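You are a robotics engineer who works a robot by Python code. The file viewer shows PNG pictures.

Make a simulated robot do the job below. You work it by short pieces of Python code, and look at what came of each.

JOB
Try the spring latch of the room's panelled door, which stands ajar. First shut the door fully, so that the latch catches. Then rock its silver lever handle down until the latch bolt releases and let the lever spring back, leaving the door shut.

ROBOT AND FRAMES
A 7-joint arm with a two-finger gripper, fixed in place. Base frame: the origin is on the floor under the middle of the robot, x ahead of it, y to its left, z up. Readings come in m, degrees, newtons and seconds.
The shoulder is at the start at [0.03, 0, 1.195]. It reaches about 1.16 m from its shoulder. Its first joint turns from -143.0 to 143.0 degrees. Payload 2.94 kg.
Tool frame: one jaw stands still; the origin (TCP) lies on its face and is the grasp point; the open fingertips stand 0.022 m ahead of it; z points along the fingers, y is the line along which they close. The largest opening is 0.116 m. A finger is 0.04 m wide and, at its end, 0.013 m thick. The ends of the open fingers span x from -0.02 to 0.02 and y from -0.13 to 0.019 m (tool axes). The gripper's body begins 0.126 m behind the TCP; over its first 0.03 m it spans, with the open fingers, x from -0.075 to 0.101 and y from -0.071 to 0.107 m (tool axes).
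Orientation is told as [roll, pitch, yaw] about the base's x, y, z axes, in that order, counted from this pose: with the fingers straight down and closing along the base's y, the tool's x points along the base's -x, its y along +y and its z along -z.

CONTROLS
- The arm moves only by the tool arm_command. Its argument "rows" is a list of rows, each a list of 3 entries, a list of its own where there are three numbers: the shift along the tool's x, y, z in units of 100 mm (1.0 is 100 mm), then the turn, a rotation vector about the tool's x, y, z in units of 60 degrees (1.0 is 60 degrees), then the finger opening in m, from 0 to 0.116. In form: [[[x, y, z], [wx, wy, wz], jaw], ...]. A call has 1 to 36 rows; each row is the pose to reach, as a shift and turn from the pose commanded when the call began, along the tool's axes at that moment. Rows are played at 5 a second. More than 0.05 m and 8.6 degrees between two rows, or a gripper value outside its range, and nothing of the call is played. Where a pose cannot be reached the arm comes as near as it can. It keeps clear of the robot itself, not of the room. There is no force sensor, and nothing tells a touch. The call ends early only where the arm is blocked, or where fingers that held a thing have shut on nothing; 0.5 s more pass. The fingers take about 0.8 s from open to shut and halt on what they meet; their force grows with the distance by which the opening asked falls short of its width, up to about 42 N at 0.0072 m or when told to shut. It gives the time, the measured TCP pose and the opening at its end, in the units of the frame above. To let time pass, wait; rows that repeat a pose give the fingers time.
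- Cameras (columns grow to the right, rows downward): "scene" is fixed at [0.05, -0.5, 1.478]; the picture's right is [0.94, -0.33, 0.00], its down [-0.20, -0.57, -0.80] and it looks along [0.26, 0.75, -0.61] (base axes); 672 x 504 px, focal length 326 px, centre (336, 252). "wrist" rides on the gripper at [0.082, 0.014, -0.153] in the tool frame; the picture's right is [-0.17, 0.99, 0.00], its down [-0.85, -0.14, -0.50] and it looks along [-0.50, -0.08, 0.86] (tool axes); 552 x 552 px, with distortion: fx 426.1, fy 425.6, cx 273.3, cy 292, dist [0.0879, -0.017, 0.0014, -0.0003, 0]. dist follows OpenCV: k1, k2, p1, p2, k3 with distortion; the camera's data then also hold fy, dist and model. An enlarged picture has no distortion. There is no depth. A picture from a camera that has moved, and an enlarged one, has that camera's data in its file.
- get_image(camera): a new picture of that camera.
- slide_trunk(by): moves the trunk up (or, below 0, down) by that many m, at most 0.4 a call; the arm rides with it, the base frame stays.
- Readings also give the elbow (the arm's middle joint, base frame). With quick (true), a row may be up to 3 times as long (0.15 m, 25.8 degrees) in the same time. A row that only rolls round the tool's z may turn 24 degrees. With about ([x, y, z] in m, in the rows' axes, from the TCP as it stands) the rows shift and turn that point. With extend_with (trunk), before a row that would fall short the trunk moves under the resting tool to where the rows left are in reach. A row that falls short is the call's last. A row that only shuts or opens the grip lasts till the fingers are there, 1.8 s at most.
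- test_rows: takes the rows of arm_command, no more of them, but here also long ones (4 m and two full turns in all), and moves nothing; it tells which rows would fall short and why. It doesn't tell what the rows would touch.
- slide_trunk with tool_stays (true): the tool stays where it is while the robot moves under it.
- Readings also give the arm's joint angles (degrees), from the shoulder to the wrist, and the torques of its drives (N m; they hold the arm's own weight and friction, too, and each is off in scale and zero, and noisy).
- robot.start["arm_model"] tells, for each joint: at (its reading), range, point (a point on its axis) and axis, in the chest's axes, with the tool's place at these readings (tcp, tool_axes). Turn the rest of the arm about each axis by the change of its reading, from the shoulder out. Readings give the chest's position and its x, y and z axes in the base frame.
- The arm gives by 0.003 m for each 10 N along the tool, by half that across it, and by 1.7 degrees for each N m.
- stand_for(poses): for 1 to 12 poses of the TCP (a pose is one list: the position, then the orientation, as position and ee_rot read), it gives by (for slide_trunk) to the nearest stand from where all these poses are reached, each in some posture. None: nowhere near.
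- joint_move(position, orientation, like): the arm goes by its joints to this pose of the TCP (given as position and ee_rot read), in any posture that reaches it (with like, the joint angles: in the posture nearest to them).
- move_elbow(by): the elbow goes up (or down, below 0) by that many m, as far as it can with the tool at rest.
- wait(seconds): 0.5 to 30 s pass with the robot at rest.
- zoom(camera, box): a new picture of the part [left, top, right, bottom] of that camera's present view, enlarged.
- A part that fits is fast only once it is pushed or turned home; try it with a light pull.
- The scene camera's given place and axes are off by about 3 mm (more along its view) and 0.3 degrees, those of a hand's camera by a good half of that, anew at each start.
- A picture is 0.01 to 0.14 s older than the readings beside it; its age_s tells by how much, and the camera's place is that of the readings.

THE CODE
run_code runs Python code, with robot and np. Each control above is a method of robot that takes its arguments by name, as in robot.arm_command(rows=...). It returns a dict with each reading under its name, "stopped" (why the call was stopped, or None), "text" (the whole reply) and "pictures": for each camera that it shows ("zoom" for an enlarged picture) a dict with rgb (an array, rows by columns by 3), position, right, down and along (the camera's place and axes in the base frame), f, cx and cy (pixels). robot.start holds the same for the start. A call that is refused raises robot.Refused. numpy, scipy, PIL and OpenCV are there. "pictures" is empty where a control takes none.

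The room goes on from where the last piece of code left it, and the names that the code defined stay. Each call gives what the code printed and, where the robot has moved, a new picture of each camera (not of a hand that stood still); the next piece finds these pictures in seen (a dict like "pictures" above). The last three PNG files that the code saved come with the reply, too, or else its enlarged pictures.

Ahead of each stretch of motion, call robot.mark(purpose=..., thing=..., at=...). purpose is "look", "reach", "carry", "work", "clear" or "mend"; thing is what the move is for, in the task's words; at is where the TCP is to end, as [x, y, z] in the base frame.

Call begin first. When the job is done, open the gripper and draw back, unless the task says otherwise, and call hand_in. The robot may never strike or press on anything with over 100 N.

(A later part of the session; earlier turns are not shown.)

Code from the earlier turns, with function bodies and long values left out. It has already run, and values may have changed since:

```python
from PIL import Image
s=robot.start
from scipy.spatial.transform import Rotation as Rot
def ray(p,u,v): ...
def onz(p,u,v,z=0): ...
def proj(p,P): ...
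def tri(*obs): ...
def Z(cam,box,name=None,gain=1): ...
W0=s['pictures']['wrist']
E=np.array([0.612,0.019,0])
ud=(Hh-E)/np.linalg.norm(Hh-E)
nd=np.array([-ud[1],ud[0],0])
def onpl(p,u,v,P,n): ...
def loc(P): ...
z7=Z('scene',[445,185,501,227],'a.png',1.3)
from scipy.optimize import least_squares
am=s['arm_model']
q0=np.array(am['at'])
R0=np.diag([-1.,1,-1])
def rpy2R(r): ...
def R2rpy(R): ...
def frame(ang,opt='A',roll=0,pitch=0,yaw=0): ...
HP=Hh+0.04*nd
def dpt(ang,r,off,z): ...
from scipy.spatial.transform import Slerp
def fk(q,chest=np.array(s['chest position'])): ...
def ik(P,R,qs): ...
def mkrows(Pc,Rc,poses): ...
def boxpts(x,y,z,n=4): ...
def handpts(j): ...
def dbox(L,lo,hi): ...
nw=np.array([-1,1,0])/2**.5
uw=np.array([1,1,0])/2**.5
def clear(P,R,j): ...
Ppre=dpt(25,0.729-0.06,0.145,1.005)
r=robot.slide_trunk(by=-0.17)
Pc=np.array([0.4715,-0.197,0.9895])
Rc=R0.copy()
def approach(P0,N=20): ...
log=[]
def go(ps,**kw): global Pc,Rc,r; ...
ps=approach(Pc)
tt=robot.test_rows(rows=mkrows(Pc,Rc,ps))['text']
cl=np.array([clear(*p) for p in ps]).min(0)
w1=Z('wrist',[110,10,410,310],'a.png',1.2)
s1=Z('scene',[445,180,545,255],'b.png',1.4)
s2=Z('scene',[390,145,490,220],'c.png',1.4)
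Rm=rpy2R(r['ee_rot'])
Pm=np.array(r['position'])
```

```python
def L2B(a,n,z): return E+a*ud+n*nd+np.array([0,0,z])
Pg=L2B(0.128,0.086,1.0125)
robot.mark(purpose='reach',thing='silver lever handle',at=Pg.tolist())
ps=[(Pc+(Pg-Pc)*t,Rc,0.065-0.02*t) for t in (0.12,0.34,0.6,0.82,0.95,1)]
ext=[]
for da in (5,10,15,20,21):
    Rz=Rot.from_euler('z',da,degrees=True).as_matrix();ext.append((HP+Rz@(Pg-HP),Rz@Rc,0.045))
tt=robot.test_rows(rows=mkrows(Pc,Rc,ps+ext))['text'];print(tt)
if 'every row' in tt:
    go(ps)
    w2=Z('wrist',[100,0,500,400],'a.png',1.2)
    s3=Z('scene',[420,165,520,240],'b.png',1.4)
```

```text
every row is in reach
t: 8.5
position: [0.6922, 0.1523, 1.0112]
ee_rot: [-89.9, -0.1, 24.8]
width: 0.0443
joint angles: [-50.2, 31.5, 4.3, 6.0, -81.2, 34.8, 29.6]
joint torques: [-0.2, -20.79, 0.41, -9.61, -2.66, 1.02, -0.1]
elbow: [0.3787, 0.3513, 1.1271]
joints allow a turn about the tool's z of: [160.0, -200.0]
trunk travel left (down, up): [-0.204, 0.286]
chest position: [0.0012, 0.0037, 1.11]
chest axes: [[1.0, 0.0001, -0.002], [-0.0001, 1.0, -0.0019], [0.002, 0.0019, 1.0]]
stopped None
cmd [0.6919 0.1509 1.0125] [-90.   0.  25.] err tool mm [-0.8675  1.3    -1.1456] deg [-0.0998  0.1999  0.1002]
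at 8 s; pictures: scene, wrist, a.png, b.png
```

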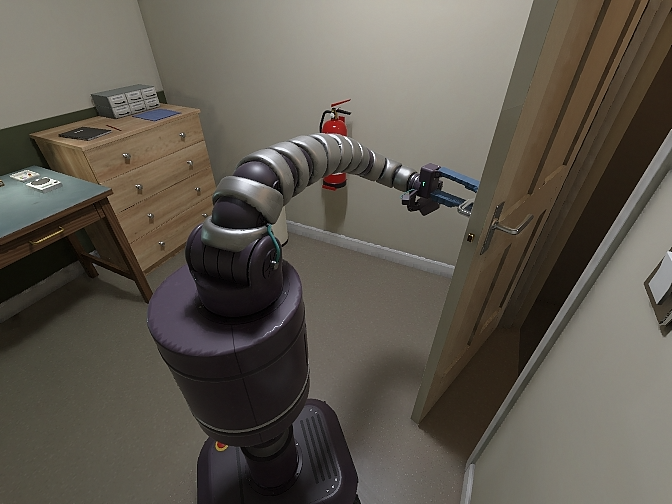

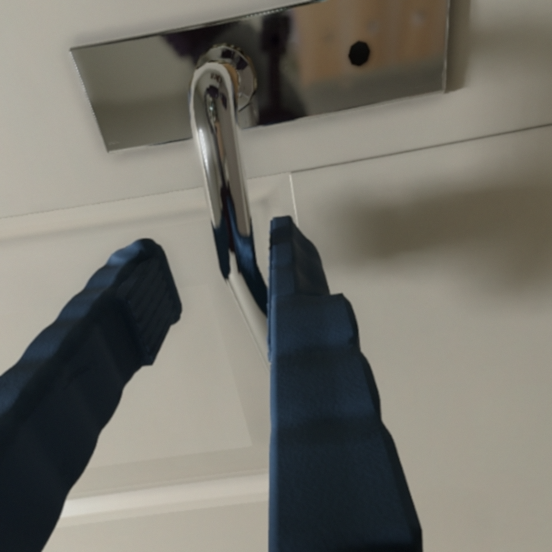

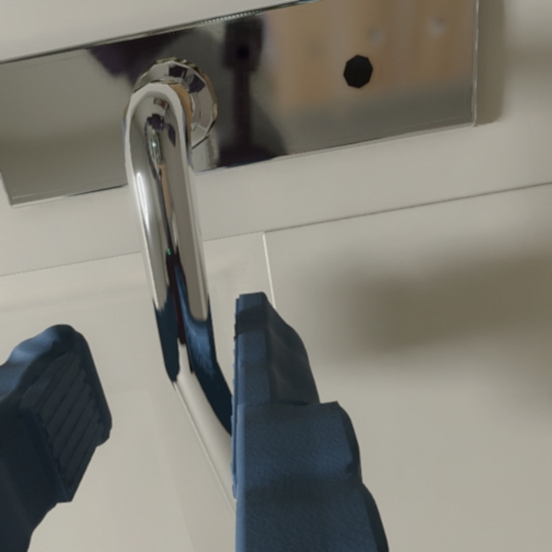

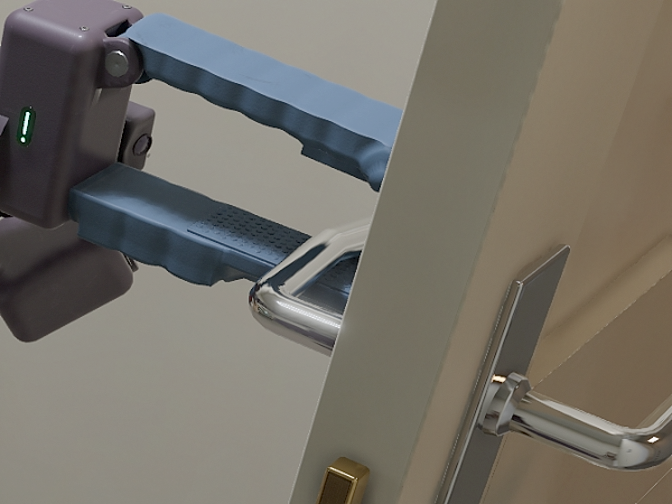

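```python
W2=seen['wrist'];Rm=rpy2R(r['ee_rot']);Pm=np.array(r['position'])
def tl(P): return Rm.T@(P-Pm)
for nm,a,p,b in [('c1',(41,125),W2,(70,49)),('c2',(76,244),w2,(11,206)),('c3',(482,171),w2,(474,123)),('key',(379.5,126.5),w2,(358,71.5)),('panel',(301,268),w2,(264,232)),('ros',(222,153),w2,(173,104)),('bend',(240,384),w2,(198,378)),('bendtop',(221,385),w2,(171,381))]:
    P,e=tri((w1,*a),(p,*b));print(nm,loc(P),tl(P),np.round(e,4))
for n_ in (0.088,0.092):
  print(n_,[tl(onpl(w2,*uv,E+n_*nd,nd)) for uv in [(124,140),(188,135),(152,290),(209,290),(171,381),(219,368),(232,408),(232,510)]])
```

```text
c1 [0.0384 0.016  1.0864] [ 0.0902 -0.0755  0.0712] [0.0017 0.0017]
c2 [ 0.0844 -0.0016  1.0929] [ 0.0442 -0.0819  0.0887] [0.0008 0.0008]
c3 [0.0738 0.0686 0.9385] [0.0552 0.0725 0.0188] [0.0006 0.0006]
key [0.0554 0.0838 0.9701] [0.0736 0.041  0.0035] [0.0002 0.0002]
panel [0.0911 0.0771 0.998 ] [0.0377 0.0131 0.0101] [0.0021 0.0021]
ros [0.0568 0.0527 1.0182] [ 0.072  -0.0072  0.0346] [0.0018 0.0018]
bend [0.1248 0.0874 1.0234] [ 0.004  -0.0122 -0.0002] [0.0022 0.0022]
bendtop [0.1242 0.0875 1.0305] [ 0.0046 -0.0193 -0.0004] [0.0015 0.0015]
0.088 [array([ 0.0686, -0.0145, -0.0008]), array([ 0.0672,  0.0005, -0.0007]), array([ 0.0319, -0.0167, -0.0008]), array([ 0.0294, -0.0019, -0.0008]), array([ 0.0044, -0.0178, -0.0009]), array([ 0.0063, -0.0035, -0.0008]), array([-0.0073, -0.0021, -0.0009]), array([-0.0455, -0.0087, -0.0009])]
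0.092 [array([ 0.0689, -0.0137, -0.0048]), array([ 0.0676,  0.0009, -0.0047]), array([ 0.0332, -0.0159, -0.0048]), array([ 0.0308, -0.0014, -0.0048]), array([ 0.0065, -0.0169, -0.0049]), array([ 0.0083, -0.003 , -0.0048]), array([-0.005 , -0.0016, -0.0049]), array([-0.0421, -0.0081, -0.0049])]
at 8 s; pictures: none, as the robot has not moved
```

```python
Pg=Pc+np.array([0,0,0.004])
robot.mark(purpose='reach',thing='silver lever handle',at=Pg.tolist())
go([(Pg,Rc,0.03),(Pg,Rc,0.0)])
w3=Z('wrist',[100,0,500,400],'a.png',1.2)
s4=Z('scene',[445,180,545,255],'b.png',1.4)
```

```text
t: 9.7
position: [0.6918, 0.153, 1.0136]
ee_rot: [-89.8, 1.7, 25.1]
width: 0.0136
joint angles: [-50.1, 31.0, 4.2, 6.7, -81.1, 34.7, 29.3]
joint torques: [0.58, -45.09, -0.01, -18.81, -6.66, 7.26, 0.85]
elbow: [0.3775, 0.3506, 1.1356]
joints allow a turn about the tool's z of: [160.0, -200.0]
trunk travel left (down, up): [-0.204, 0.286]
chest position: [0.003, 0.0018, 1.1095]
chest axes: [[1.0, 0.0, -0.003], [0.0, 1.0, -0.002], [0.003, 0.002, 1.0]]
stopped None
cmd [0.6919 0.1509 1.0165] [-90.   0.  25.] err tool mm [-0.8008  2.9    -1.9491] deg [-0.1985 -0.097  -1.7002]
at 10 s; pictures: scene, wrist, a.png, b.png
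```

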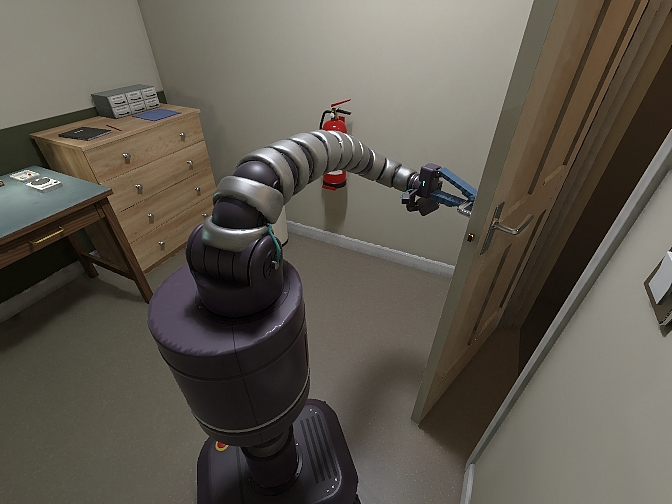

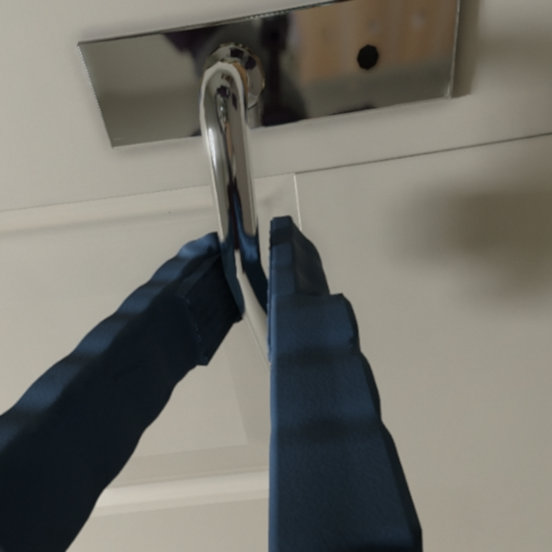

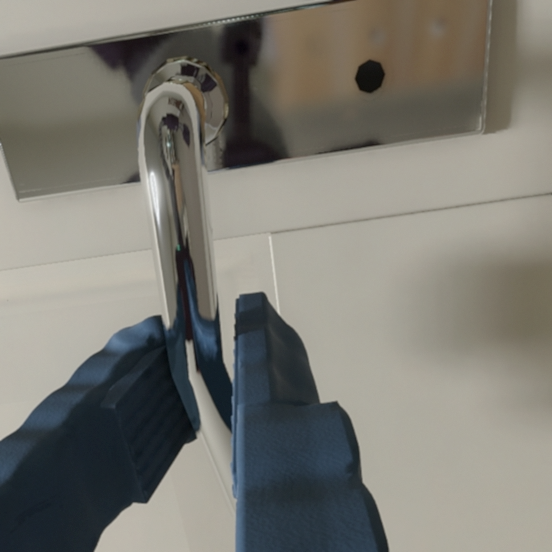

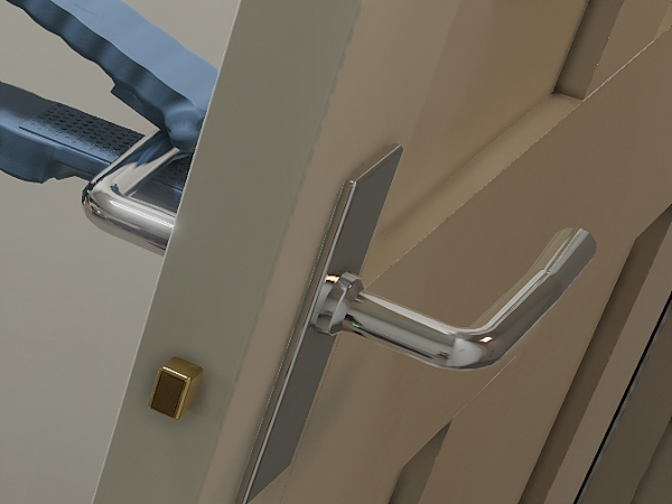

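```python
def jac(q):
    q=np.array(q,float);p,R,_=fk(q);J=np.zeros((6,7))
    for i in range(7):
        d=q.copy();d[i]+=0.01;p2,R2,_=fk(d)
        J[:3,i]=(p2-p)/np.radians(.01);J[3:,i]=Rot.from_matrix(R2@R.T).as_rotvec()/np.radians(.01)
    return J
print(fk(np.array(r['joint angles']),np.array(r['chest position']))[0])
dt=np.array(r['joint torques'])-np.array(log[-2][2]['joint torques'])
J=jac(r['joint angles']);w=np.linalg.lstsq(J.T,dt,rcond=None)[0];print('wrench by robot',w,J.T@w-dt, Rc.T@w[:3],Rc.T@w[3:])
f1=Z('scene',[480,290,560,350],'a.png',2.2)
f2=Z('scene',[540,0,672,130],'b.png',2.0)
f3=Z('scene',[540,200,660,320],'c.png',1.5)
```

```text
[0.5906 0.1133 0.947 ]
wrench by robot [ 3.3707  2.7718 17.4101  0.1181  0.7929 -1.0633] [-0.8844  0.3757  0.5513 -0.6625 -0.3052 -0.0163 -1.6167] [ -4.2263 -17.4101  -1.0876] [-0.4421  1.0633 -0.6687]
at 10 s; pictures: a.png, b.png, c.png
```

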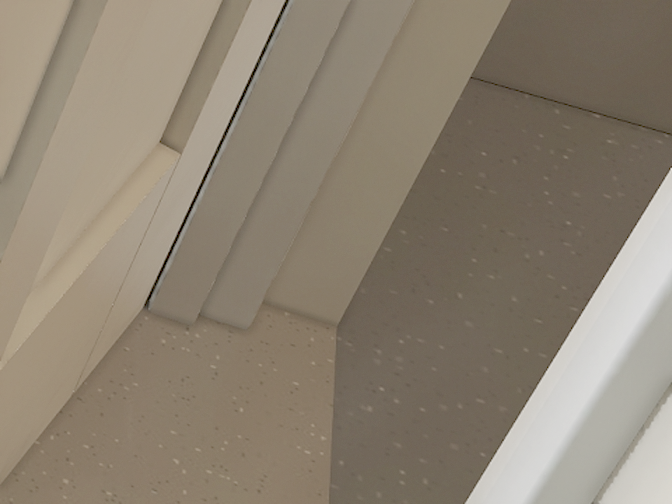

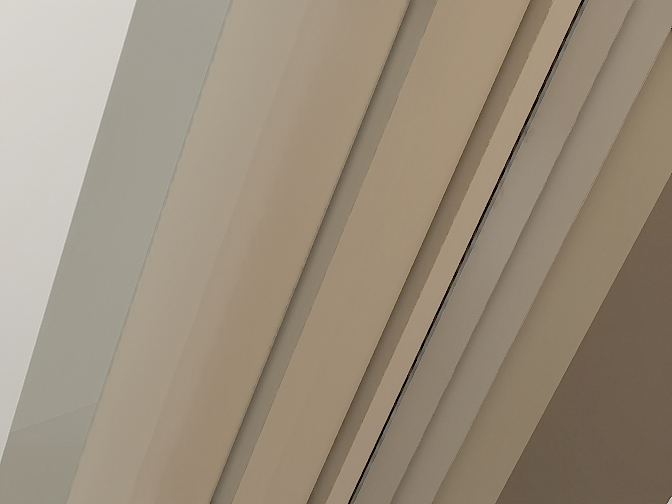

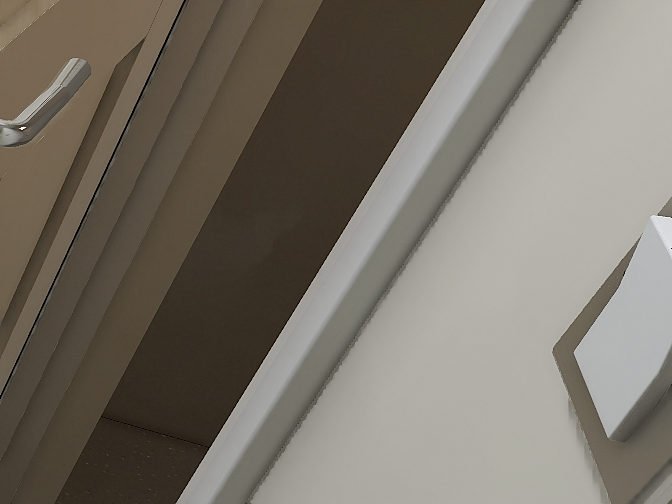

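```python
HP=np.array([1.307,0.388,0])
Pg=Pc+np.array([0,0,-0.002]);Rg=Rc@Rot.from_euler('z',-1.7,degrees=True).as_matrix()
def swing(da,P=None,R=None):
    P=Pg if P is None else P;R=Rg if R is None else R
    Rz=Rot.from_euler('z',da,degrees=True).as_matrix();return HP+Rz@(P-HP),Rz@R
robot.mark(purpose='work',thing='panelled door',at=swing(20.1)[0].tolist())
N=12
ps=[(*swing(17.2*(3*k*k-2*k**3)),0.0) for k in np.linspace(0,1,N+1)[1:]]
go(ps)
print('u,n',np.array(r['position'])@uw,np.array(r['position'])@nw)
s5=Z('scene',[500,205,620,295],'b.png',1.4)
```

```text
t: 12.4
position: [0.7906, -0.0204, 1.0122]
ee_rot: [-89.3, 3.4, 43.0]
width: 0.0126
joint angles: [-36.8, 24.4, 11.2, 18.4, -116.5, 26.7, 55.7]
joint torques: [-2.54, -37.62, -9.15, -21.22, -3.77, 4.79, 0.8]
elbow: [0.4452, 0.1872, 1.2029]
joints allow a turn about the tool's z of: [140.0, -230.0]
trunk travel left (down, up): [-0.204, 0.286]
chest position: [0.0026, 0.0003, 1.1095]
chest axes: [[1.0, 0.0, -0.0023], [0.0, 1.0, -0.0005], [0.0023, 0.0005, 1.0]]
stopped None
cmd [ 0.7895 -0.0204  1.0145] [-90.    1.7  42.2] err tool mm [-0.8624  2.2754  0.7314] deg [-0.6643 -0.7888 -1.7048]
u,n 0.5446136428698788 -0.57346359954229
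at 12 s; pictures: scene, wrist, b.png
```

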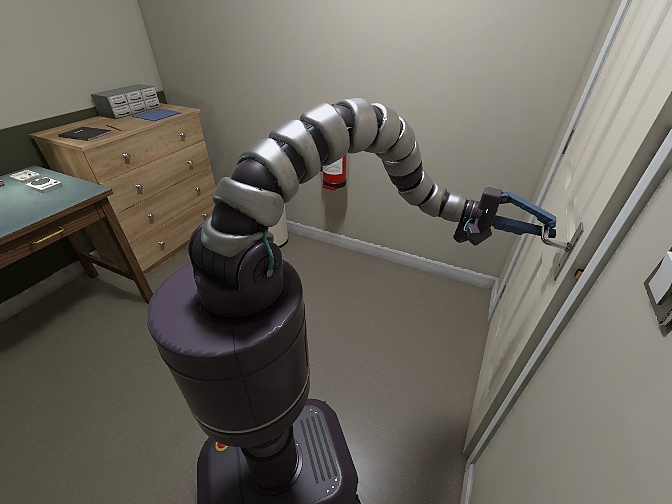

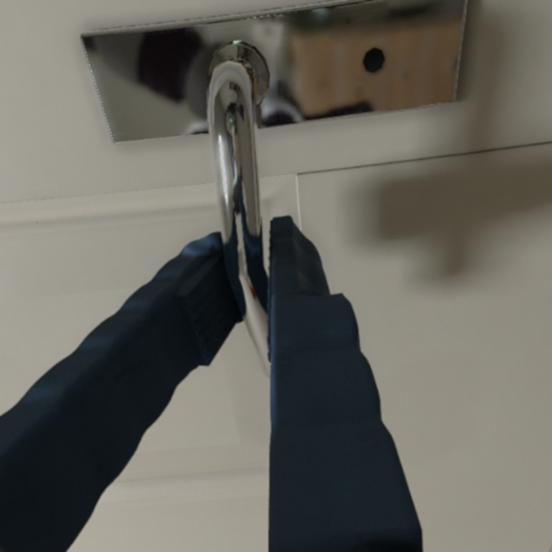

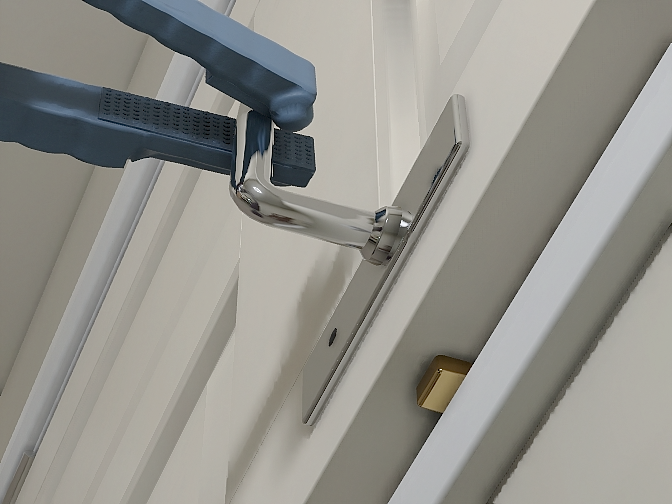

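```python
def un(P): return np.array([P@uw,P@nw,P[2]])
Pedge=swing(17.3,L2B(0,0.037,0))[0];print('edge pred',un(Pedge))
for uv in [(600,0),(275,504)]: print(un(onpl(s5,*uv,Pedge,uw)))
for uv in [(672,42),(387,504)]: print('casing inner',un(onpl(s5,*uv,0.40*uw,uw)),un(onpl(s5,*uv,-0.633*nw,nw)))
for uv in [(672,150),(444,504)]: print('casing outer',un(onpl(s5,*uv,-0.633*nw,nw)))
for uv in [(672,228),(487,504)]: print('wall',un(onpl(s5,*uv,0.35*uw,uw)))
f4=Z('scene',[430,420,510,480],'a.png',1.6)
f5=Z('scene',[455,275,535,335],'b.png',1.6)
f6=Z('scene',[530,110,610,170],'c.png',1.6)
```

```text
edge pred [ 0.4135 -0.6165  0.    ]
[ 0.4135 -0.6205  1.167 ]
[ 0.4135 -0.6081  0.9177]
casing inner [ 0.4    -0.641   1.1626] [ 0.3771 -0.633   1.1726]
casing inner [ 0.4    -0.6396  0.9433] [ 0.381  -0.633   0.9574]
casing outer [ 0.3329 -0.633   1.1567]
casing outer [ 0.3358 -0.633   0.9979]
wall [ 0.35   -0.6515  1.1208]
wall [ 0.35   -0.6502  0.9926]
at 12 s; pictures: a.png, b.png, c.png
```

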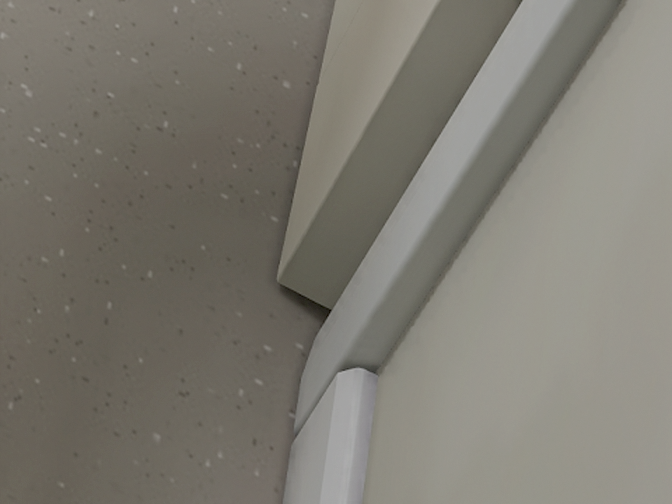

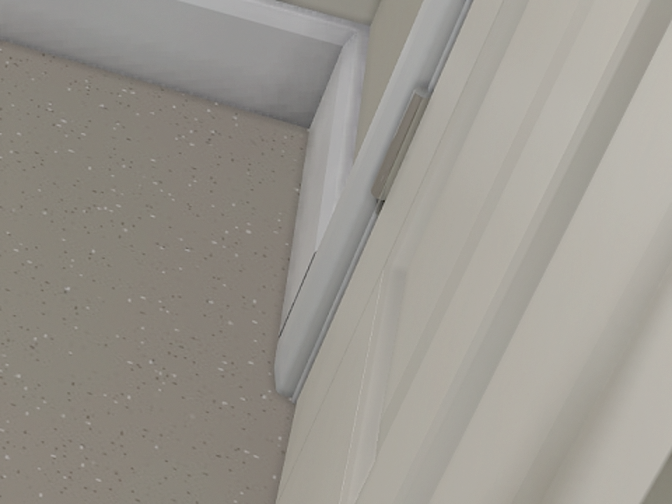

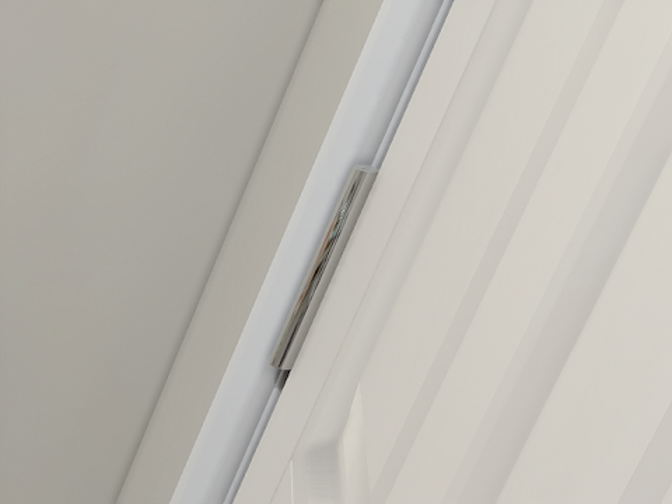

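```python
print('leaf foot',un(onz(f4,278,281,0.008)),un(onz(f4,335,0,0.008)),un(onz(f5,275,504,0.008)),un(onz(f5,296,402,0.008)))
print('casing near',un(onz(f4,293,437)),un(onz(f4,301,380)),un(onz(f4,283,504)))
print('casing far',un(onz(f5,275,388)),un(onz(f5,279,337)),un(onz(f5,308,128)),un(onz(f5,291,401)))
Image.fromarray(s5['rgb']).save('a.png')
g=s5['rgb'].astype(float).mean(2)
for v in (20,100,200,300,400,490):
    u0=int(600-v*0.66);seg=g[v,u0-30:u0+30];k=np.argmin(np.convolve(np.gradient(seg),np.ones(5),'same'));print(v,u0-30+k,un(onpl(s5,u0-30+k,v,Pedge,uw)))
```

```text
leaf foot [ 0.4169 -0.6142  0.008 ] [ 0.57   -0.6205  0.008 ] [ 1.0996 -0.645   0.008 ] [ 1.1981 -0.6493  0.008 ]
casing near [ 0.3545 -0.6322  0.    ] [ 0.3809 -0.6321  0.    ] [ 0.3242 -0.6321 -0.    ]
casing far [ 1.2134 -0.6363  0.    ] [ 1.2642 -0.6342  0.    ] [ 1.4992 -0.6333  0.    ] [ 1.2058 -0.6475  0.    ]
20 582 [ 0.4135 -0.6187  1.1586]
100 536 [ 0.4135 -0.6186  1.1257]
200 478 [ 0.4135 -0.6182  1.0814]
300 421 [ 0.4135 -0.6181  1.0335]
400 363 [ 0.4135 -0.6177  0.9812]
490 269 [ 0.4135 -0.6036  0.9241]
at 12 s; pictures: a.png
```

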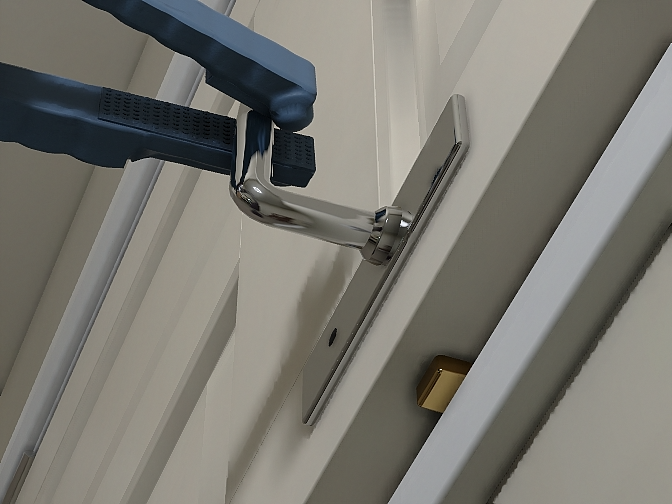

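```python
Rg=Rg@Rot.from_euler('z',-3.0,degrees=True).as_matrix()
Rprev=Rc.copy()
robot.mark(purpose='work',thing='panelled door',at=swing(20.15)[0].tolist())
ps=[]
for k in (0.15,0.4,0.65,0.85,0.96,1):
    P,R=swing(17.2+2.95*k);ps.append((P,R@Rot.from_euler('z',3*(1-k),degrees=True).as_matrix(),0.0))
go(ps)
print('u,n',un(np.array(r['position'])),un(Pc))
s6=Z('scene',[500,205,620,295],'b.png',1.4)
f7=Z('scene',[430,420,510,480],'a.png',1.6)
```

```text
t: 14.1
position: [0.8033, -0.0341, 1.0141]
ee_rot: [-90.4, 5.4, 46.3]
width: 0.0095
joint angles: [-32.3, 24.4, 10.3, 19.3, -122.8, 26.3, 57.4]
joint torques: [14.11, -34.65, 9.52, -35.86, -2.88, 5.99, 0.54]
elbow: [0.4513, 0.1616, 1.1998]
joints allow a turn about the tool's z of: [140.0, -220.0]
trunk travel left (down, up): [-0.204, 0.286]
chest position: [-0.0004, 0.0027, 1.1086]
chest axes: [[1.0, 0.0004, 0.0001], [-0.0004, 1.0, -0.003], [-0.0001, 0.003, 1.0]]
stopped None
cmd [ 0.8112 -0.0465  1.0145] [-90.     4.7   45.15] err tool mm [ -3.2125   0.1372 -14.3502] deg [ 0.5012 -1.148  -0.696 ]
u,n [ 0.5439 -0.5921  1.0141] [ 0.5408 -0.6065  1.0145]
at 14 s; pictures: scene, wrist, b.png, a.png
```

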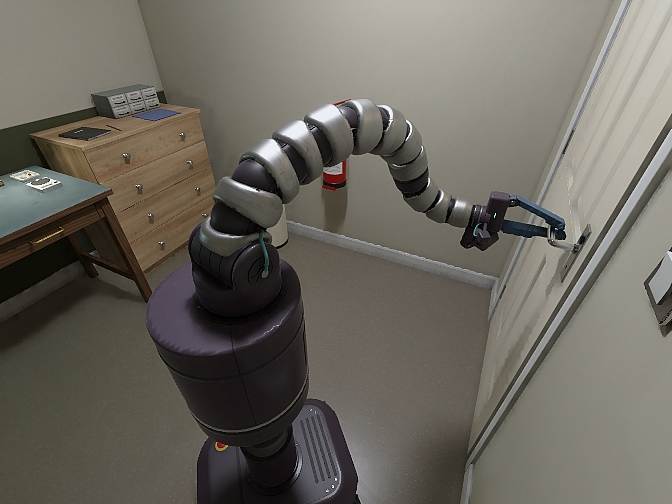

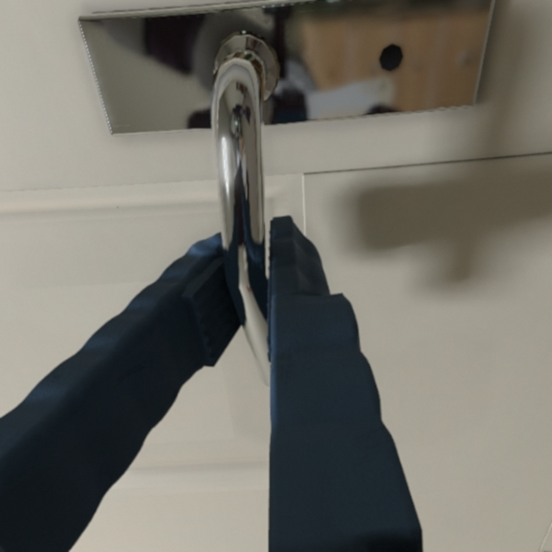

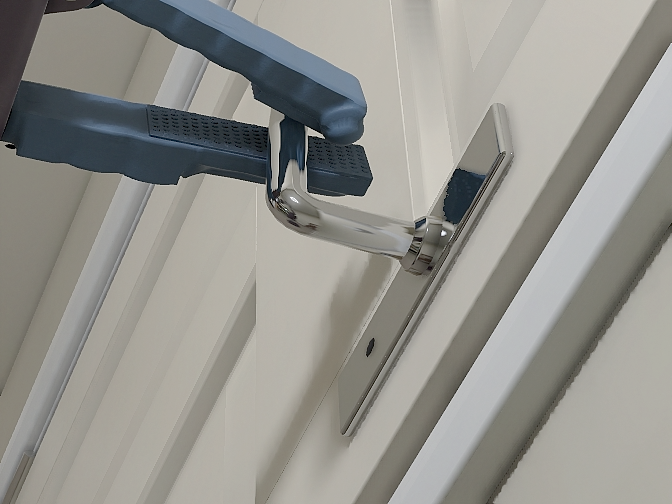

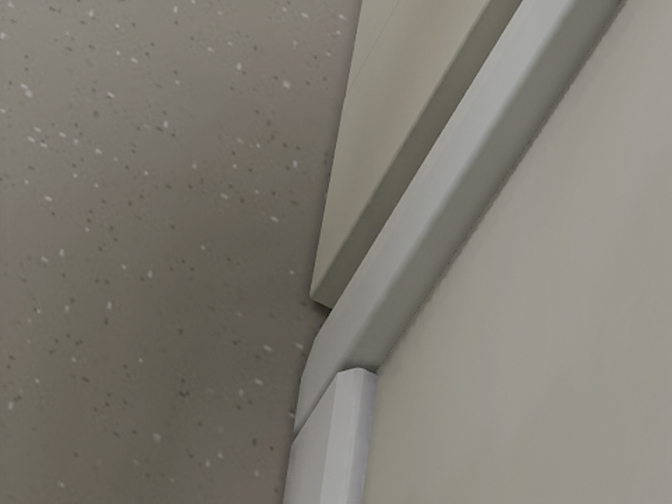

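```python
print('leaf foot',un(onz(f7,310,297,0.008)))
def edge(p,u100):
    g=p['rgb'].astype(float).mean(2);o=[]
    for v in (100,200,300,400):
        u0=int(u100-(v-100)*0.595);seg=g[v-1:v+2,u0-14:u0+14].mean(0);d=-np.gradient(seg);d=np.clip(d-d.max()*.3,0,None);k=(d*np.arange(len(d))).sum()/d.sum()
        o.append(un(onpl(p,u0-14+k,v,Pedge,uw))[1])
    return np.array(o)
print(edge(s5,536),edge(s6,585))
# segment model of the arm
data=[(np.array(x['joint angles']),np.array(x['chest position']),np.array(x['chest axes']).T,np.array(x['position']),rpy2R(x['ee_rot']),np.array(x['elbow'])) for x in [s]+[l[2] for l in log]]
def fk2(q,par,order):
    R=np.eye(3);p=np.array([0.0281,0.001,-0.084]);R=Rot.from_euler('z',-q[0],degrees=True).as_matrix();J=[[] for _ in range(7)];J[0].append((p.copy(),np.array([0,0,-1.])))
    for l,j in zip(par,order):
        p=p+R[:,2]*l
        ax={1:[0,1,0],2:[1,0,0],3:[0,1,0],4:[0,0,1],5:[0,1,0],6:[0,0,1]}[j]
        J[j].append((p.copy(),R@ax));R=R@Rot.from_rotvec(np.radians(q[j])*np.array(ax,float)).as_matrix()
    p=p+R[:,2]*par[-1]
    return p,R,J
best=[]
for order in ([1,1,1,2,2,3,3,3,3,4,5,5,5,6],[1,2,1,2,1,3,3,3,3,4,5,5,5,6],[1,1,2,1,2,3,3,3,3,4,5,5,5,6],[1,2,1,1,2,3,3,3,3,4,5,5,5,6]):
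    def f(par):
        o=[]
        for q,c,Cx,P,R,el in data:
            p,r_,J=fk2(q,par,order);o+=list(Cx@p+c-P)+list(Rot.from_matrix(Cx@r_@R.T).as_rotvec()*.2)
        p,r_,J=fk2(q0,par,order)
        for j in (1,2,3,5): o+=list(np.mean([a for a,b in J[j]],0)-am['point'][j])
        return np.r_[o,(par-np.r_[[0.075]*14,0.2])*0.02]
    o=least_squares(f,np.r_[[0.075]*14,0.2]);print(order,o.cost,o.x);best.append((o.cost,order,o.x))
_,order,par=min(best,key=lambda x:x[0])
def jac2(q):
    p,R,Js=fk2(q,par,order);J=np.zeros((6,7))
    for j in range(7):
        for a,b in Js[j]: J[:3,j]+=np.cross(b,p-a);J[3:,j]+=b
    return J
def wrench(x):
    dt=np.array(x['joint torques'])-np.array(log[1][2]['joint torques'])
    Wt=np.diag(1/np.array([1,3,2,3,.6,1,.2]));J=jac2(np.array(x['joint angles']))
    w=np.linalg.lstsq(Wt@J.T,Wt@dt,rcond=None)[0];return un(w[:3]).round(1),un(w[3:]).round(2)
for l in log: print(wrench(l[2]))
b1=Z('scene',[560,250,616,292],'a.png',1.8)
```

```text
leaf foot [ 0.4163 -0.6294  0.008 ]
[-0.6186 -0.6183 -0.6181 -0.6178] [-0.6345 -0.6342 -0.6339 -0.6337]
[1, 1, 1, 2, 2, 3, 3, 3, 3, 4, 5, 5, 5, 6] 0.003722088148317428 [ 0.1871 -0.1322  0.2816 -0.1839  0.4165 -0.6446  0.922   0.1203 -0.7653
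  0.2077  0.2077  0.4828 -0.3058  0.1313  0.2563]
[1, 2, 1, 2, 1, 3, 3, 3, 3, 4, 5, 5, 5, 6] 0.018129979867027888 [ 0.7102 -0.8712 -0.7091  1.699   0.089  -1.0394  0.9124  0.2987 -0.9201
  0.0638  0.0638  1.3601 -1.2512  0.3417  0.4667]
[1, 1, 2, 1, 2, 3, 3, 3, 3, 4, 5, 5, 5, 6] 0.005644222519477806 [ 0.3577 -0.5882  0.3805  0.3702  0.0335 -0.6231  0.8876  0.1729 -0.7673
  0.1332  0.1332  0.8412 -0.6821  0.212   0.337 ]
[1, 2, 1, 1, 2, 3, 3, 3, 3, 4, 5, 5, 5, 6] 0.01105627604218133 [ 0.3979 -0.4513 -0.1893  0.7815  0.1919 -0.795   0.8397  0.2782 -0.8397
  0.0253  0.0253  1.4519 -1.2883  0.331   0.456 ]
(array([ 7.9, -1. , -1.6]), array([-0.39,  0.25, -2.08]))
(array([0., 0., 0.]), array([0., 0., 0.]))
(array([-22. ,   3.5,  19.9]), array([ 1.22, -1.46,  6.14]))
(array([0. , 5.5, 9. ]), array([ 0.67, -0.93,  0.5 ]))
(array([  4. , -29.1,   3.5]), array([ 0.37, -0.63, -0.87]))
at 14 s; pictures: a.png
```

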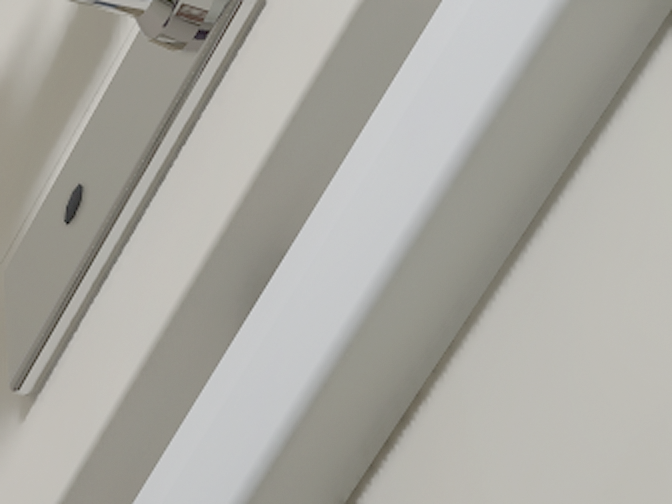

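```python
def crop(p,box,k,gain=1.5):
    im=Image.fromarray((255*(p['rgb']/255.)**(1/gain)).astype(np.uint8)).crop(box);return im.resize((im.width*k,im.height*k),Image.BICUBIC)
crop(s1,(110,325,240,445),6).save('a.png');crop(s5,(370,320,500,440),6).save('b.png');crop(W0,(260,140,340,300),5).save('c.png')
for uv in [(173,355),(201,368),(127,365),(240,368)]: print(uv,loc(onpl(s1,*uv,E,ud)))
for uv in [(437,356),(417,398)]: print(uv,un(onpl(s5,*uv,Pedge,uw)))
zt=onpl(s1,173,355,E,ud)[2]
for uv in [(158,365),(187,378)]: print('tip',uv,loc(onz(s1,*uv,zt)))
```

```text
(173, 355) [0.     0.0221 1.0128]
(201, 368) [-0.      0.0107  1.0124]
(127, 365) [0.     0.0379 1.0005]
(240, 368) [-0.     -0.0029  1.019 ]
(437, 356) [ 0.4135 -0.6326  1.0101]
(417, 398) [ 0.4135 -0.634   0.9885]
tip (158, 365) [-0.0103  0.0228  1.0128]
tip (187, 378) [-0.0106  0.011   1.0128]
at 14 s; pictures: a.png, b.png, c.png
```

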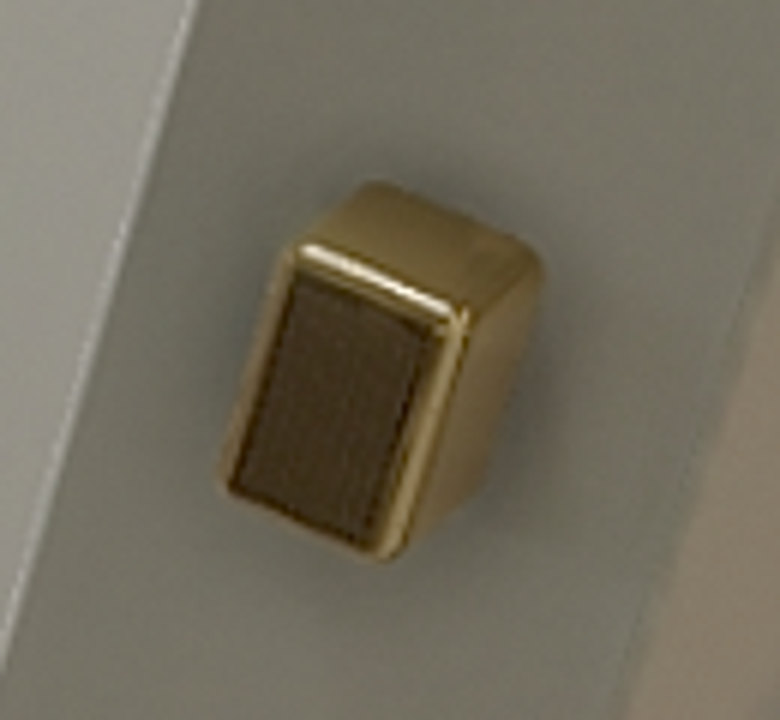

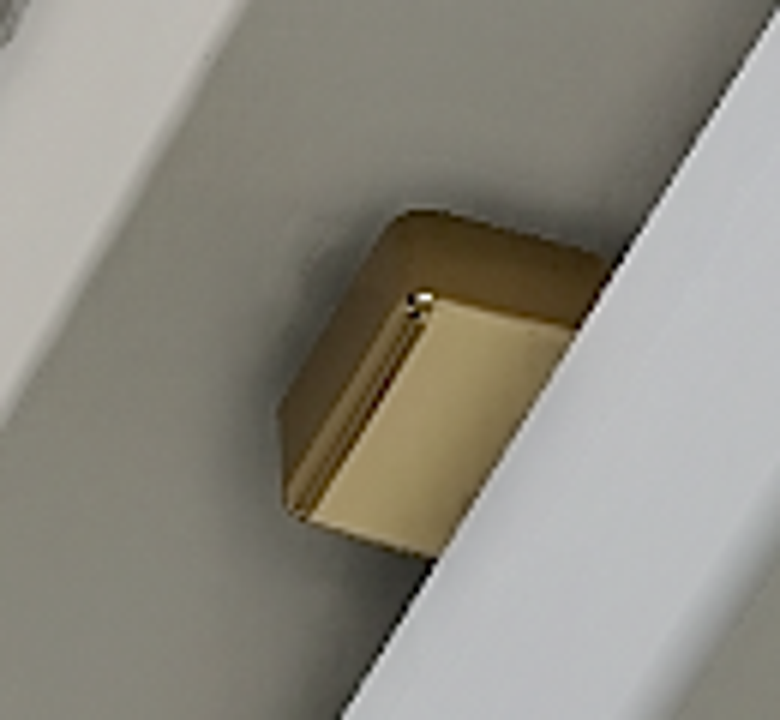

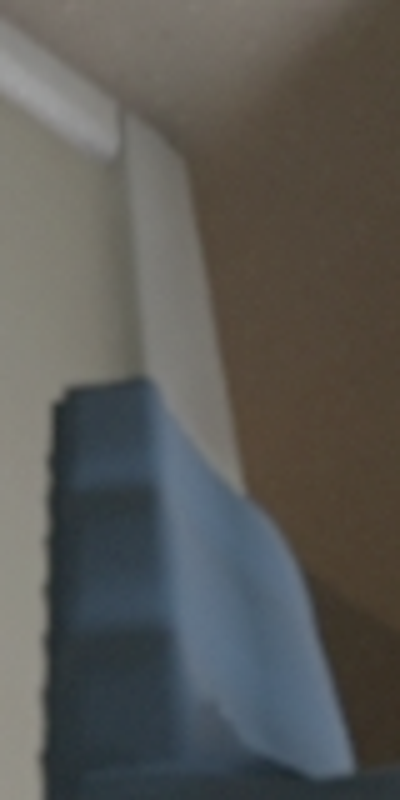

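```python
print([list(l[2]['pictures'].keys()) for l in log])
w5=Z('wrist',[60,0,510,450],'a.png',1.4)
w6=Z('wrist',[150,20,330,200],'b.png',1.4)
w7=Z('wrist',[150,190,350,390],'c.png',1.8)
```

```text
[[], [], [], [], []]
at 14 s; pictures: a.png, b.png, c.png
```

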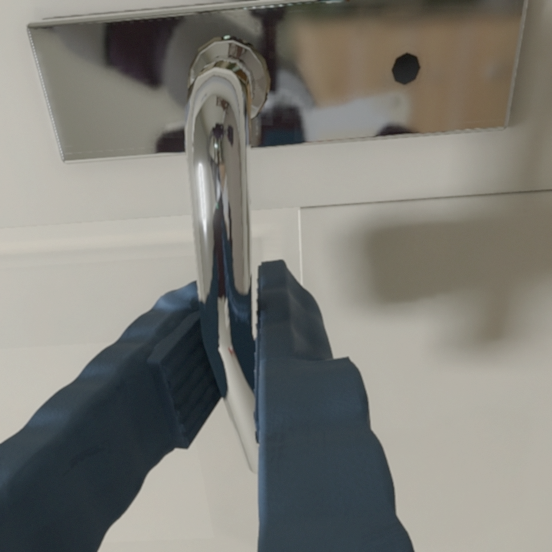

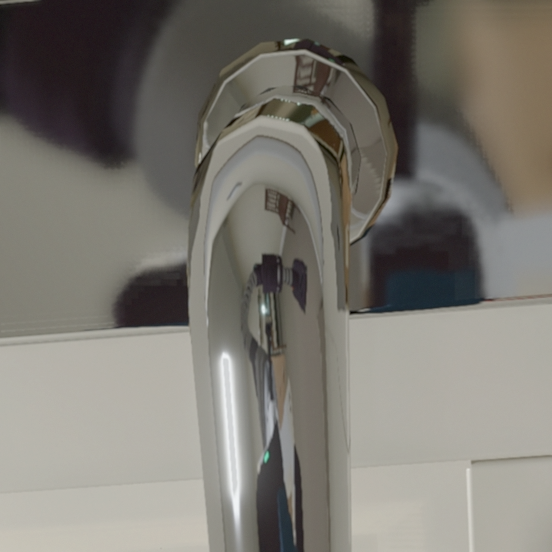

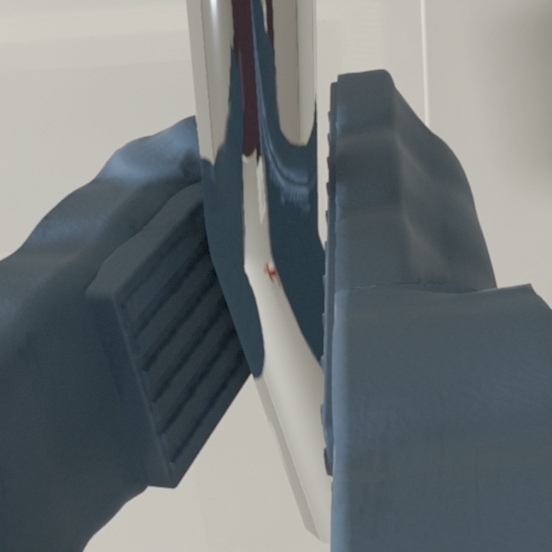

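```python
def doorframe(da):
    Rz=Rot.from_euler('z',da,degrees=True).as_matrix();return HP+Rz@(E-HP),Rz@ud,Rz@nd
def dloc(p,uv,da,n_):
    e,u,n=doorframe(da);P=onpl(p,*uv,e+n_*n,n);return np.array([(P-e)@u,P[2]])
for nm,p,da,pl,lv in [('t6.8',w1,0,[(41,125),(76,244),(482,171),(379.5,126.5)],[(185,185),(221,385)]),
                   ('t8.5',w2,0,[(11,206),(474,123),(358,71.5)],[(124,140),(152,290),(171,381)]),
                   ('t9.7',w3,0.05,[(19,200),(483,133),(370,76)],[(138,140),(161,300)]),
                   ('now',w5,18.4,[(27,27),(63,160),(506,127),(405.5,68)],[(185,130),(198,290),(202,335)])]:
    print(nm,'plate',[dloc(p,x,da,0.042) for x in pl]);L=[dloc(p,x,da,0.091) for x in lv];print('  lever',L,[np.degrees(np.arctan2(*(l-L[0])[::-1])) for l in L[1:]])
print('tip',dloc(w7,(308,525),18.4,0.091),dloc(w1,(280,545),0,0.091))
e,u,n=doorframe(18.4);P=np.array(r['position']);print((P-e)@u,(P-e)@n)
P=np.array(log[2][2]['position']);print(loc(P))
```

```text
t6.8 plate [array([0.0393, 1.0796]), array([0.0786, 1.0797]), array([0.0784, 0.9335]), array([0.0587, 0.9669])]
  lever [array([0.0605, 1.0285]), array([0.1225, 1.0313])] [np.float64(2.6349057447224515)]
t8.5 plate [array([0.0771, 1.0753]), array([0.0771, 0.9296]), array([0.0577, 0.963 ])]
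  lever [array([0.06 , 1.025]), array([0.096 , 1.0272]), array([0.1229, 1.0283])] [np.float64(3.57468599404565), np.float64(3.0628855185272554)]
t9.7 plate [array([0.0774, 1.0774]), array([0.0777, 0.9305]), array([0.0575, 0.9644])]
  lever [array([0.0603, 1.0273]), array([0.0994, 1.0299])] [np.float64(3.8572514249385614)]
now plate [array([0.0385, 1.0775]), array([0.0767, 1.0774]), array([0.0769, 0.9308]), array([0.0574, 0.9646])]
  lever [array([0.0617, 1.0276]), array([0.1042, 1.0304]), array([0.1192, 1.0312])] [np.float64(3.7040309322744553), np.float64(3.6014829547280014)]
tip [0.1743 1.0223] [0.1873 1.0232]
0.12969146691668731 0.08033845879285845
[0.1288 0.088  1.0136]
at 14 s; pictures: none, as the robot has not moved
```

```python
order=[1,1,1,2,2,3,3,3,3,4,5,5,5,6]
def fk2(q,par,order):
    p=np.array([0.0281,0.001,-0.084]);R=Rot.from_rotvec([-0.0008,-0.0016,0]).as_matrix()@Rot.from_euler('z',-q[0],degrees=True).as_matrix();J=[[] for _ in range(7)];J[0].append((p.copy(),np.array([0,0,-1.])))
    for i,j in enumerate(order):
        p=p+R[:,2]*par[i]+R[:,0]*par[15+i]
        ax={1:[0,1,0],2:[1,0,0],3:[0,1,0],4:[0,0,1],5:[0,1,0],6:[0,0,1]}[j]
        J[j].append((p.copy(),R@ax));R=R@Rot.from_rotvec(np.radians(q[j])*np.array(ax,float)).as_matrix()
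    p=p+R[:,2]*par[14]
    return p,R,J
def f(par):
    o=[]
    for q,c,Cx,P,R,el in data:
        p,r_,J=fk2(q,par,order);o+=list(Cx@p+c-P)
    p,r_,J=fk2(q0,par,order)
    for j in range(1,7): o+=list(np.cross(np.mean([a for a,b in J[j]],0)-am['point'][j],J[j][0][1]))
    return np.r_[o,(par-pr)*0.05]
pr=np.r_[0.14,[0.06]*13,0.2,[0]*14]
o=least_squares(f,pr);par=o.x;print(o.cost,par,o.fun[:36])
for q,c,Cx,P,R,el in data: print(np.degrees(Rot.from_matrix(Cx@fk2(q,par,order)[1]@R.T).as_rotvec()))
for l in log: print(wrench(l[2]))
```

```text
0.0005892326923379763 [ 0.064   0.1684  0.173  -0.076   0.0545  0.0331  0.0849  0.0432  0.0143
  0.1258  0.1258  0.0602  0.0632  0.0279  0.1679 -0.0796  0.0883  0.0737
  0.0378  0.0378  0.0378 -0.0486 -0.0945 -0.0397  0.0798  0.0055  0.0546
  0.0585 -0.035 ] [ 0.0005  0.0012 -0.0084  0.0054  0.0024  0.0061 -0.0035  0.0003 -0.0041
 -0.0034 -0.0032 -0.0076 -0.0063  0.0013  0.0034 -0.0048 -0.0008 -0.0008
  0.0052 -0.0021  0.0055 -0.0017 -0.0021 -0.0015 -0.0023  0.0016 -0.0067
  0.007   0.0192 -0.0006 -0.0008  0.0003 -0.0031  0.0005  0.0032 -0.    ]
[ 0.0233 -0.046  -0.0607]
[ 0.0681 -0.1976 -0.0876]
[-0.2022 -0.0331  0.0189]
[-0.1642 -0.1167  0.0006]
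[ 0.1726 -0.3651 -0.0574]
[-0.0714  0.2404  0.1738]
(array([10.3, -0.8, -2.1]), array([-0.55,  0.31, -2.84]))
(array([0., 0., 0.]), array([0., 0., 0.]))
(array([-17. ,   2.8,  19.5]), array([ 1.27, -1.46,  4.68]))
(array([2.9, 4.5, 8.4]), array([ 0.59, -0.91, -0.57]))
(array([  6.8, -30. ,   3.1]), array([ 0.02, -0.64, -2.08]))
at 14 s; pictures: none, as the robot has not moved
```

```python
robot.mark(purpose='work',thing='panelled door',at=swing(21.0)[0].tolist())
go([(*swing(20.15+0.85*k),0.0) for k in (0.33,0.67,1)])
print('u,n',un(np.array(r['position'])),un(Pc),wrench(r))
s7=Z('scene',[500,205,620,295],'b.png',1.4)
f8=Z('scene',[430,420,510,480],'a.png',1.6)
```

```text
t: 15.1
position: [0.8041, -0.0347, 1.0144]
ee_rot: [-90.2, 5.6, 47.4]
width: 0.009
joint angles: [-31.5, 24.0, 9.7, 19.8, -123.6, 26.4, 58.2]
joint torques: [1.74, -28.83, -3.69, -17.42, -2.77, 2.24, 0.02]
elbow: [0.4525, 0.1565, 1.2038]
joints allow a turn about the tool's z of: [130.0, -230.0]
trunk travel left (down, up): [-0.204, 0.286]
chest position: [0.0014, 0.0005, 1.1099]
chest axes: [[1.0, -0.0012, -0.0014], [0.0012, 1.0, -0.001], [0.0014, 0.001, 1.0]]
stopped in row 3: the arm was blocked; the commanded pose is now the measured one
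stopped stopped in row 3: the arm was blocked; the commanded pose is now the measured one
cmd [ 0.8177 -0.0538  1.0145] [-90.    4.7  46. ] err tool mm [ -4.2619  -0.2501 -23.0605] deg [ 0.3257 -1.3959 -0.8975]
u,n [ 0.544  -0.5931  1.0144] [ 0.5402 -0.6163  1.0145] (array([ 4.2, -4.3,  3.3]), array([ 0.61, -0.09, -1.15]))
at 15 s; pictures: scene, wrist, b.png, a.png
```

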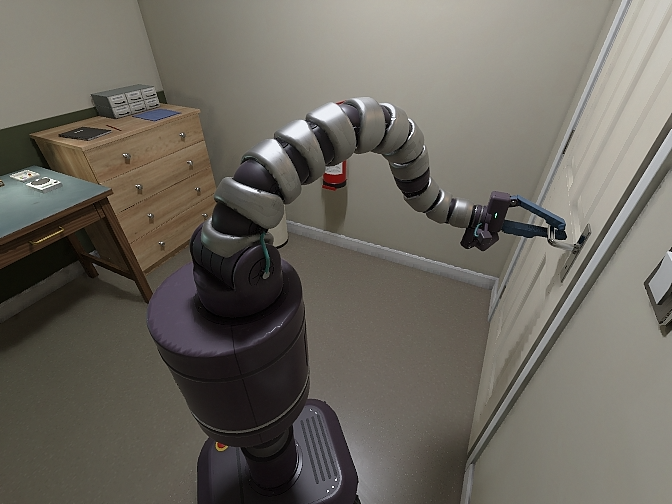

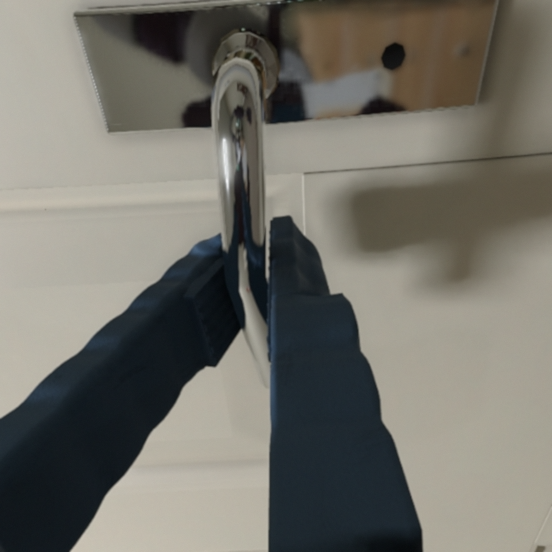

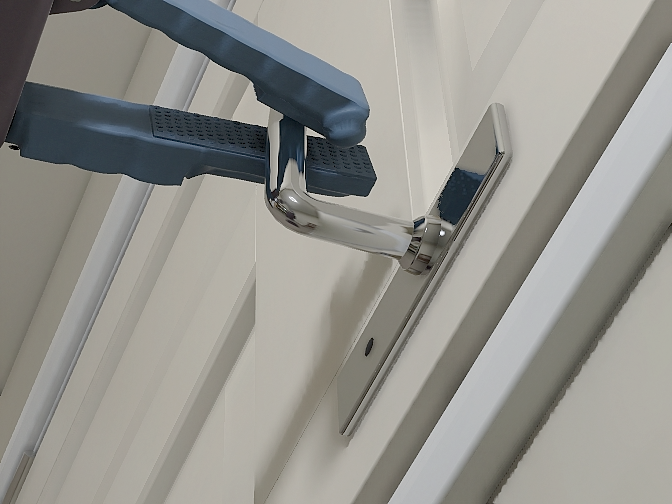

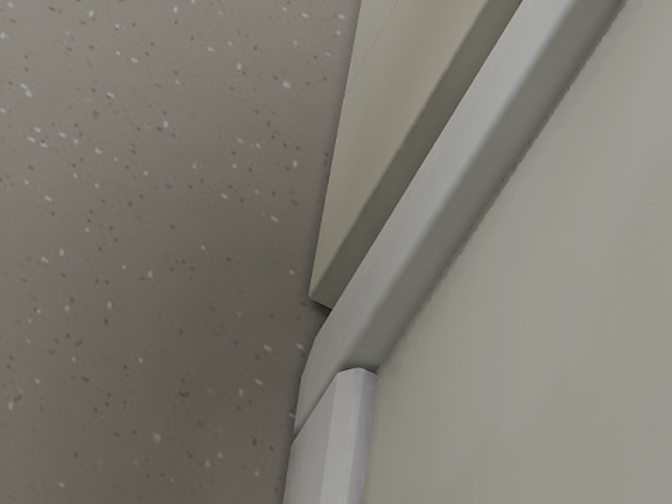

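```python
print(edge(s7,585))
w8=Z('wrist',[150,0,330,180],'a.png',1.4)
w9=Z('wrist',[60,0,510,450],'b.png',1.4)
Pm=np.array(r['position']);Rm=rpy2R(r['ee_rot'])
e,u,n=doorframe(18.4);print((Pm-e)@u,(Pm-e)@n,Pm[2])
```

```text
[-0.634  -0.6337 -0.6335 -0.6331]
0.12986223425848395 0.07935314741315365 1.0144
at 15 s; pictures: a.png, b.png
```

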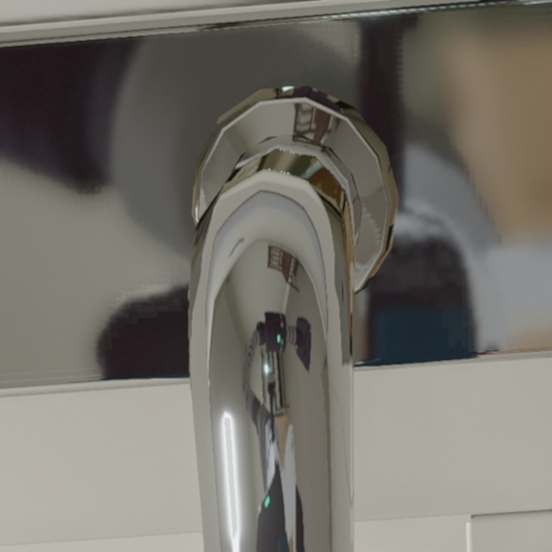

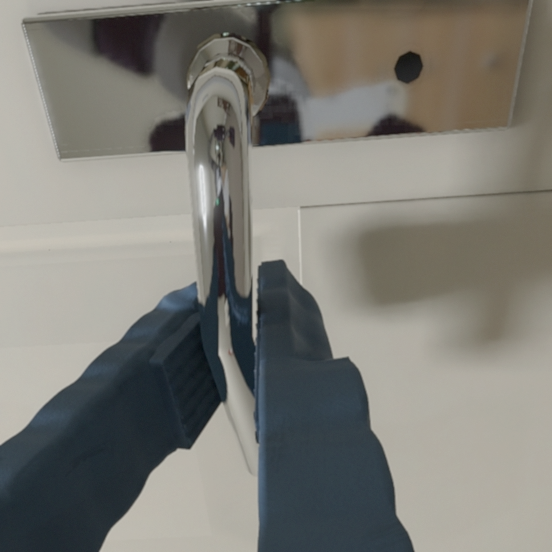

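```python
ring=np.array([dloc(w8,x,18.4,0.046) for x in [(192,212),(200,160),(224,117),(258,93),(295,85),(340,100),(375,133),(393,175),(397,220),(385,258)]])
o=least_squares(lambda c:np.linalg.norm(ring-c[:2],axis=1)-c[2],[.058,1.02,.013]);print(o.x,o.fun)
print([dloc(w9,x,18.4,0.042) for x in [(23,22),(60,158),(510,126),(408,66)]])
SP=e+0.0578*u+np.array([0,0,o.x[1]]);AX=n.copy()
Pc=Pm-0.001*nw;Rc=Rm.copy()
Pg2,Rg2=Pm.copy(),Rm.copy()
def pose(th,d):
    Rl=Rot.from_rotvec(AX*np.radians(th)).as_matrix()
    return swing(np.degrees(d/0.66),SP+Rl@(Pg2-SP),Rl@Rg2)
print([un(pose(t,0)[0]) for t in (0,20,40)])
print(robot.test_rows(rows=mkrows(Pc,Rc,[(*pose(t,0.02),0) for t in range(0,60,8)]))['text'])
```

```text
[0.0592 1.0178 0.0124] [ 0.0002 -0.0002 -0.0001  0.      0.0002  0.     -0.     -0.0001  0.0001
 -0.    ]
[array([0.0403, 1.076 ]), array([0.0786, 1.076 ]), array([0.0785, 0.9294]), array([0.0592, 0.9635])]
[array([ 0.544 , -0.5931,  1.0144]), array([ 0.5385, -0.593 ,  0.99  ]), array([ 0.525 , -0.5926,  0.9689])]
every row is in reach
at 15 s; pictures: scene, wrist
```

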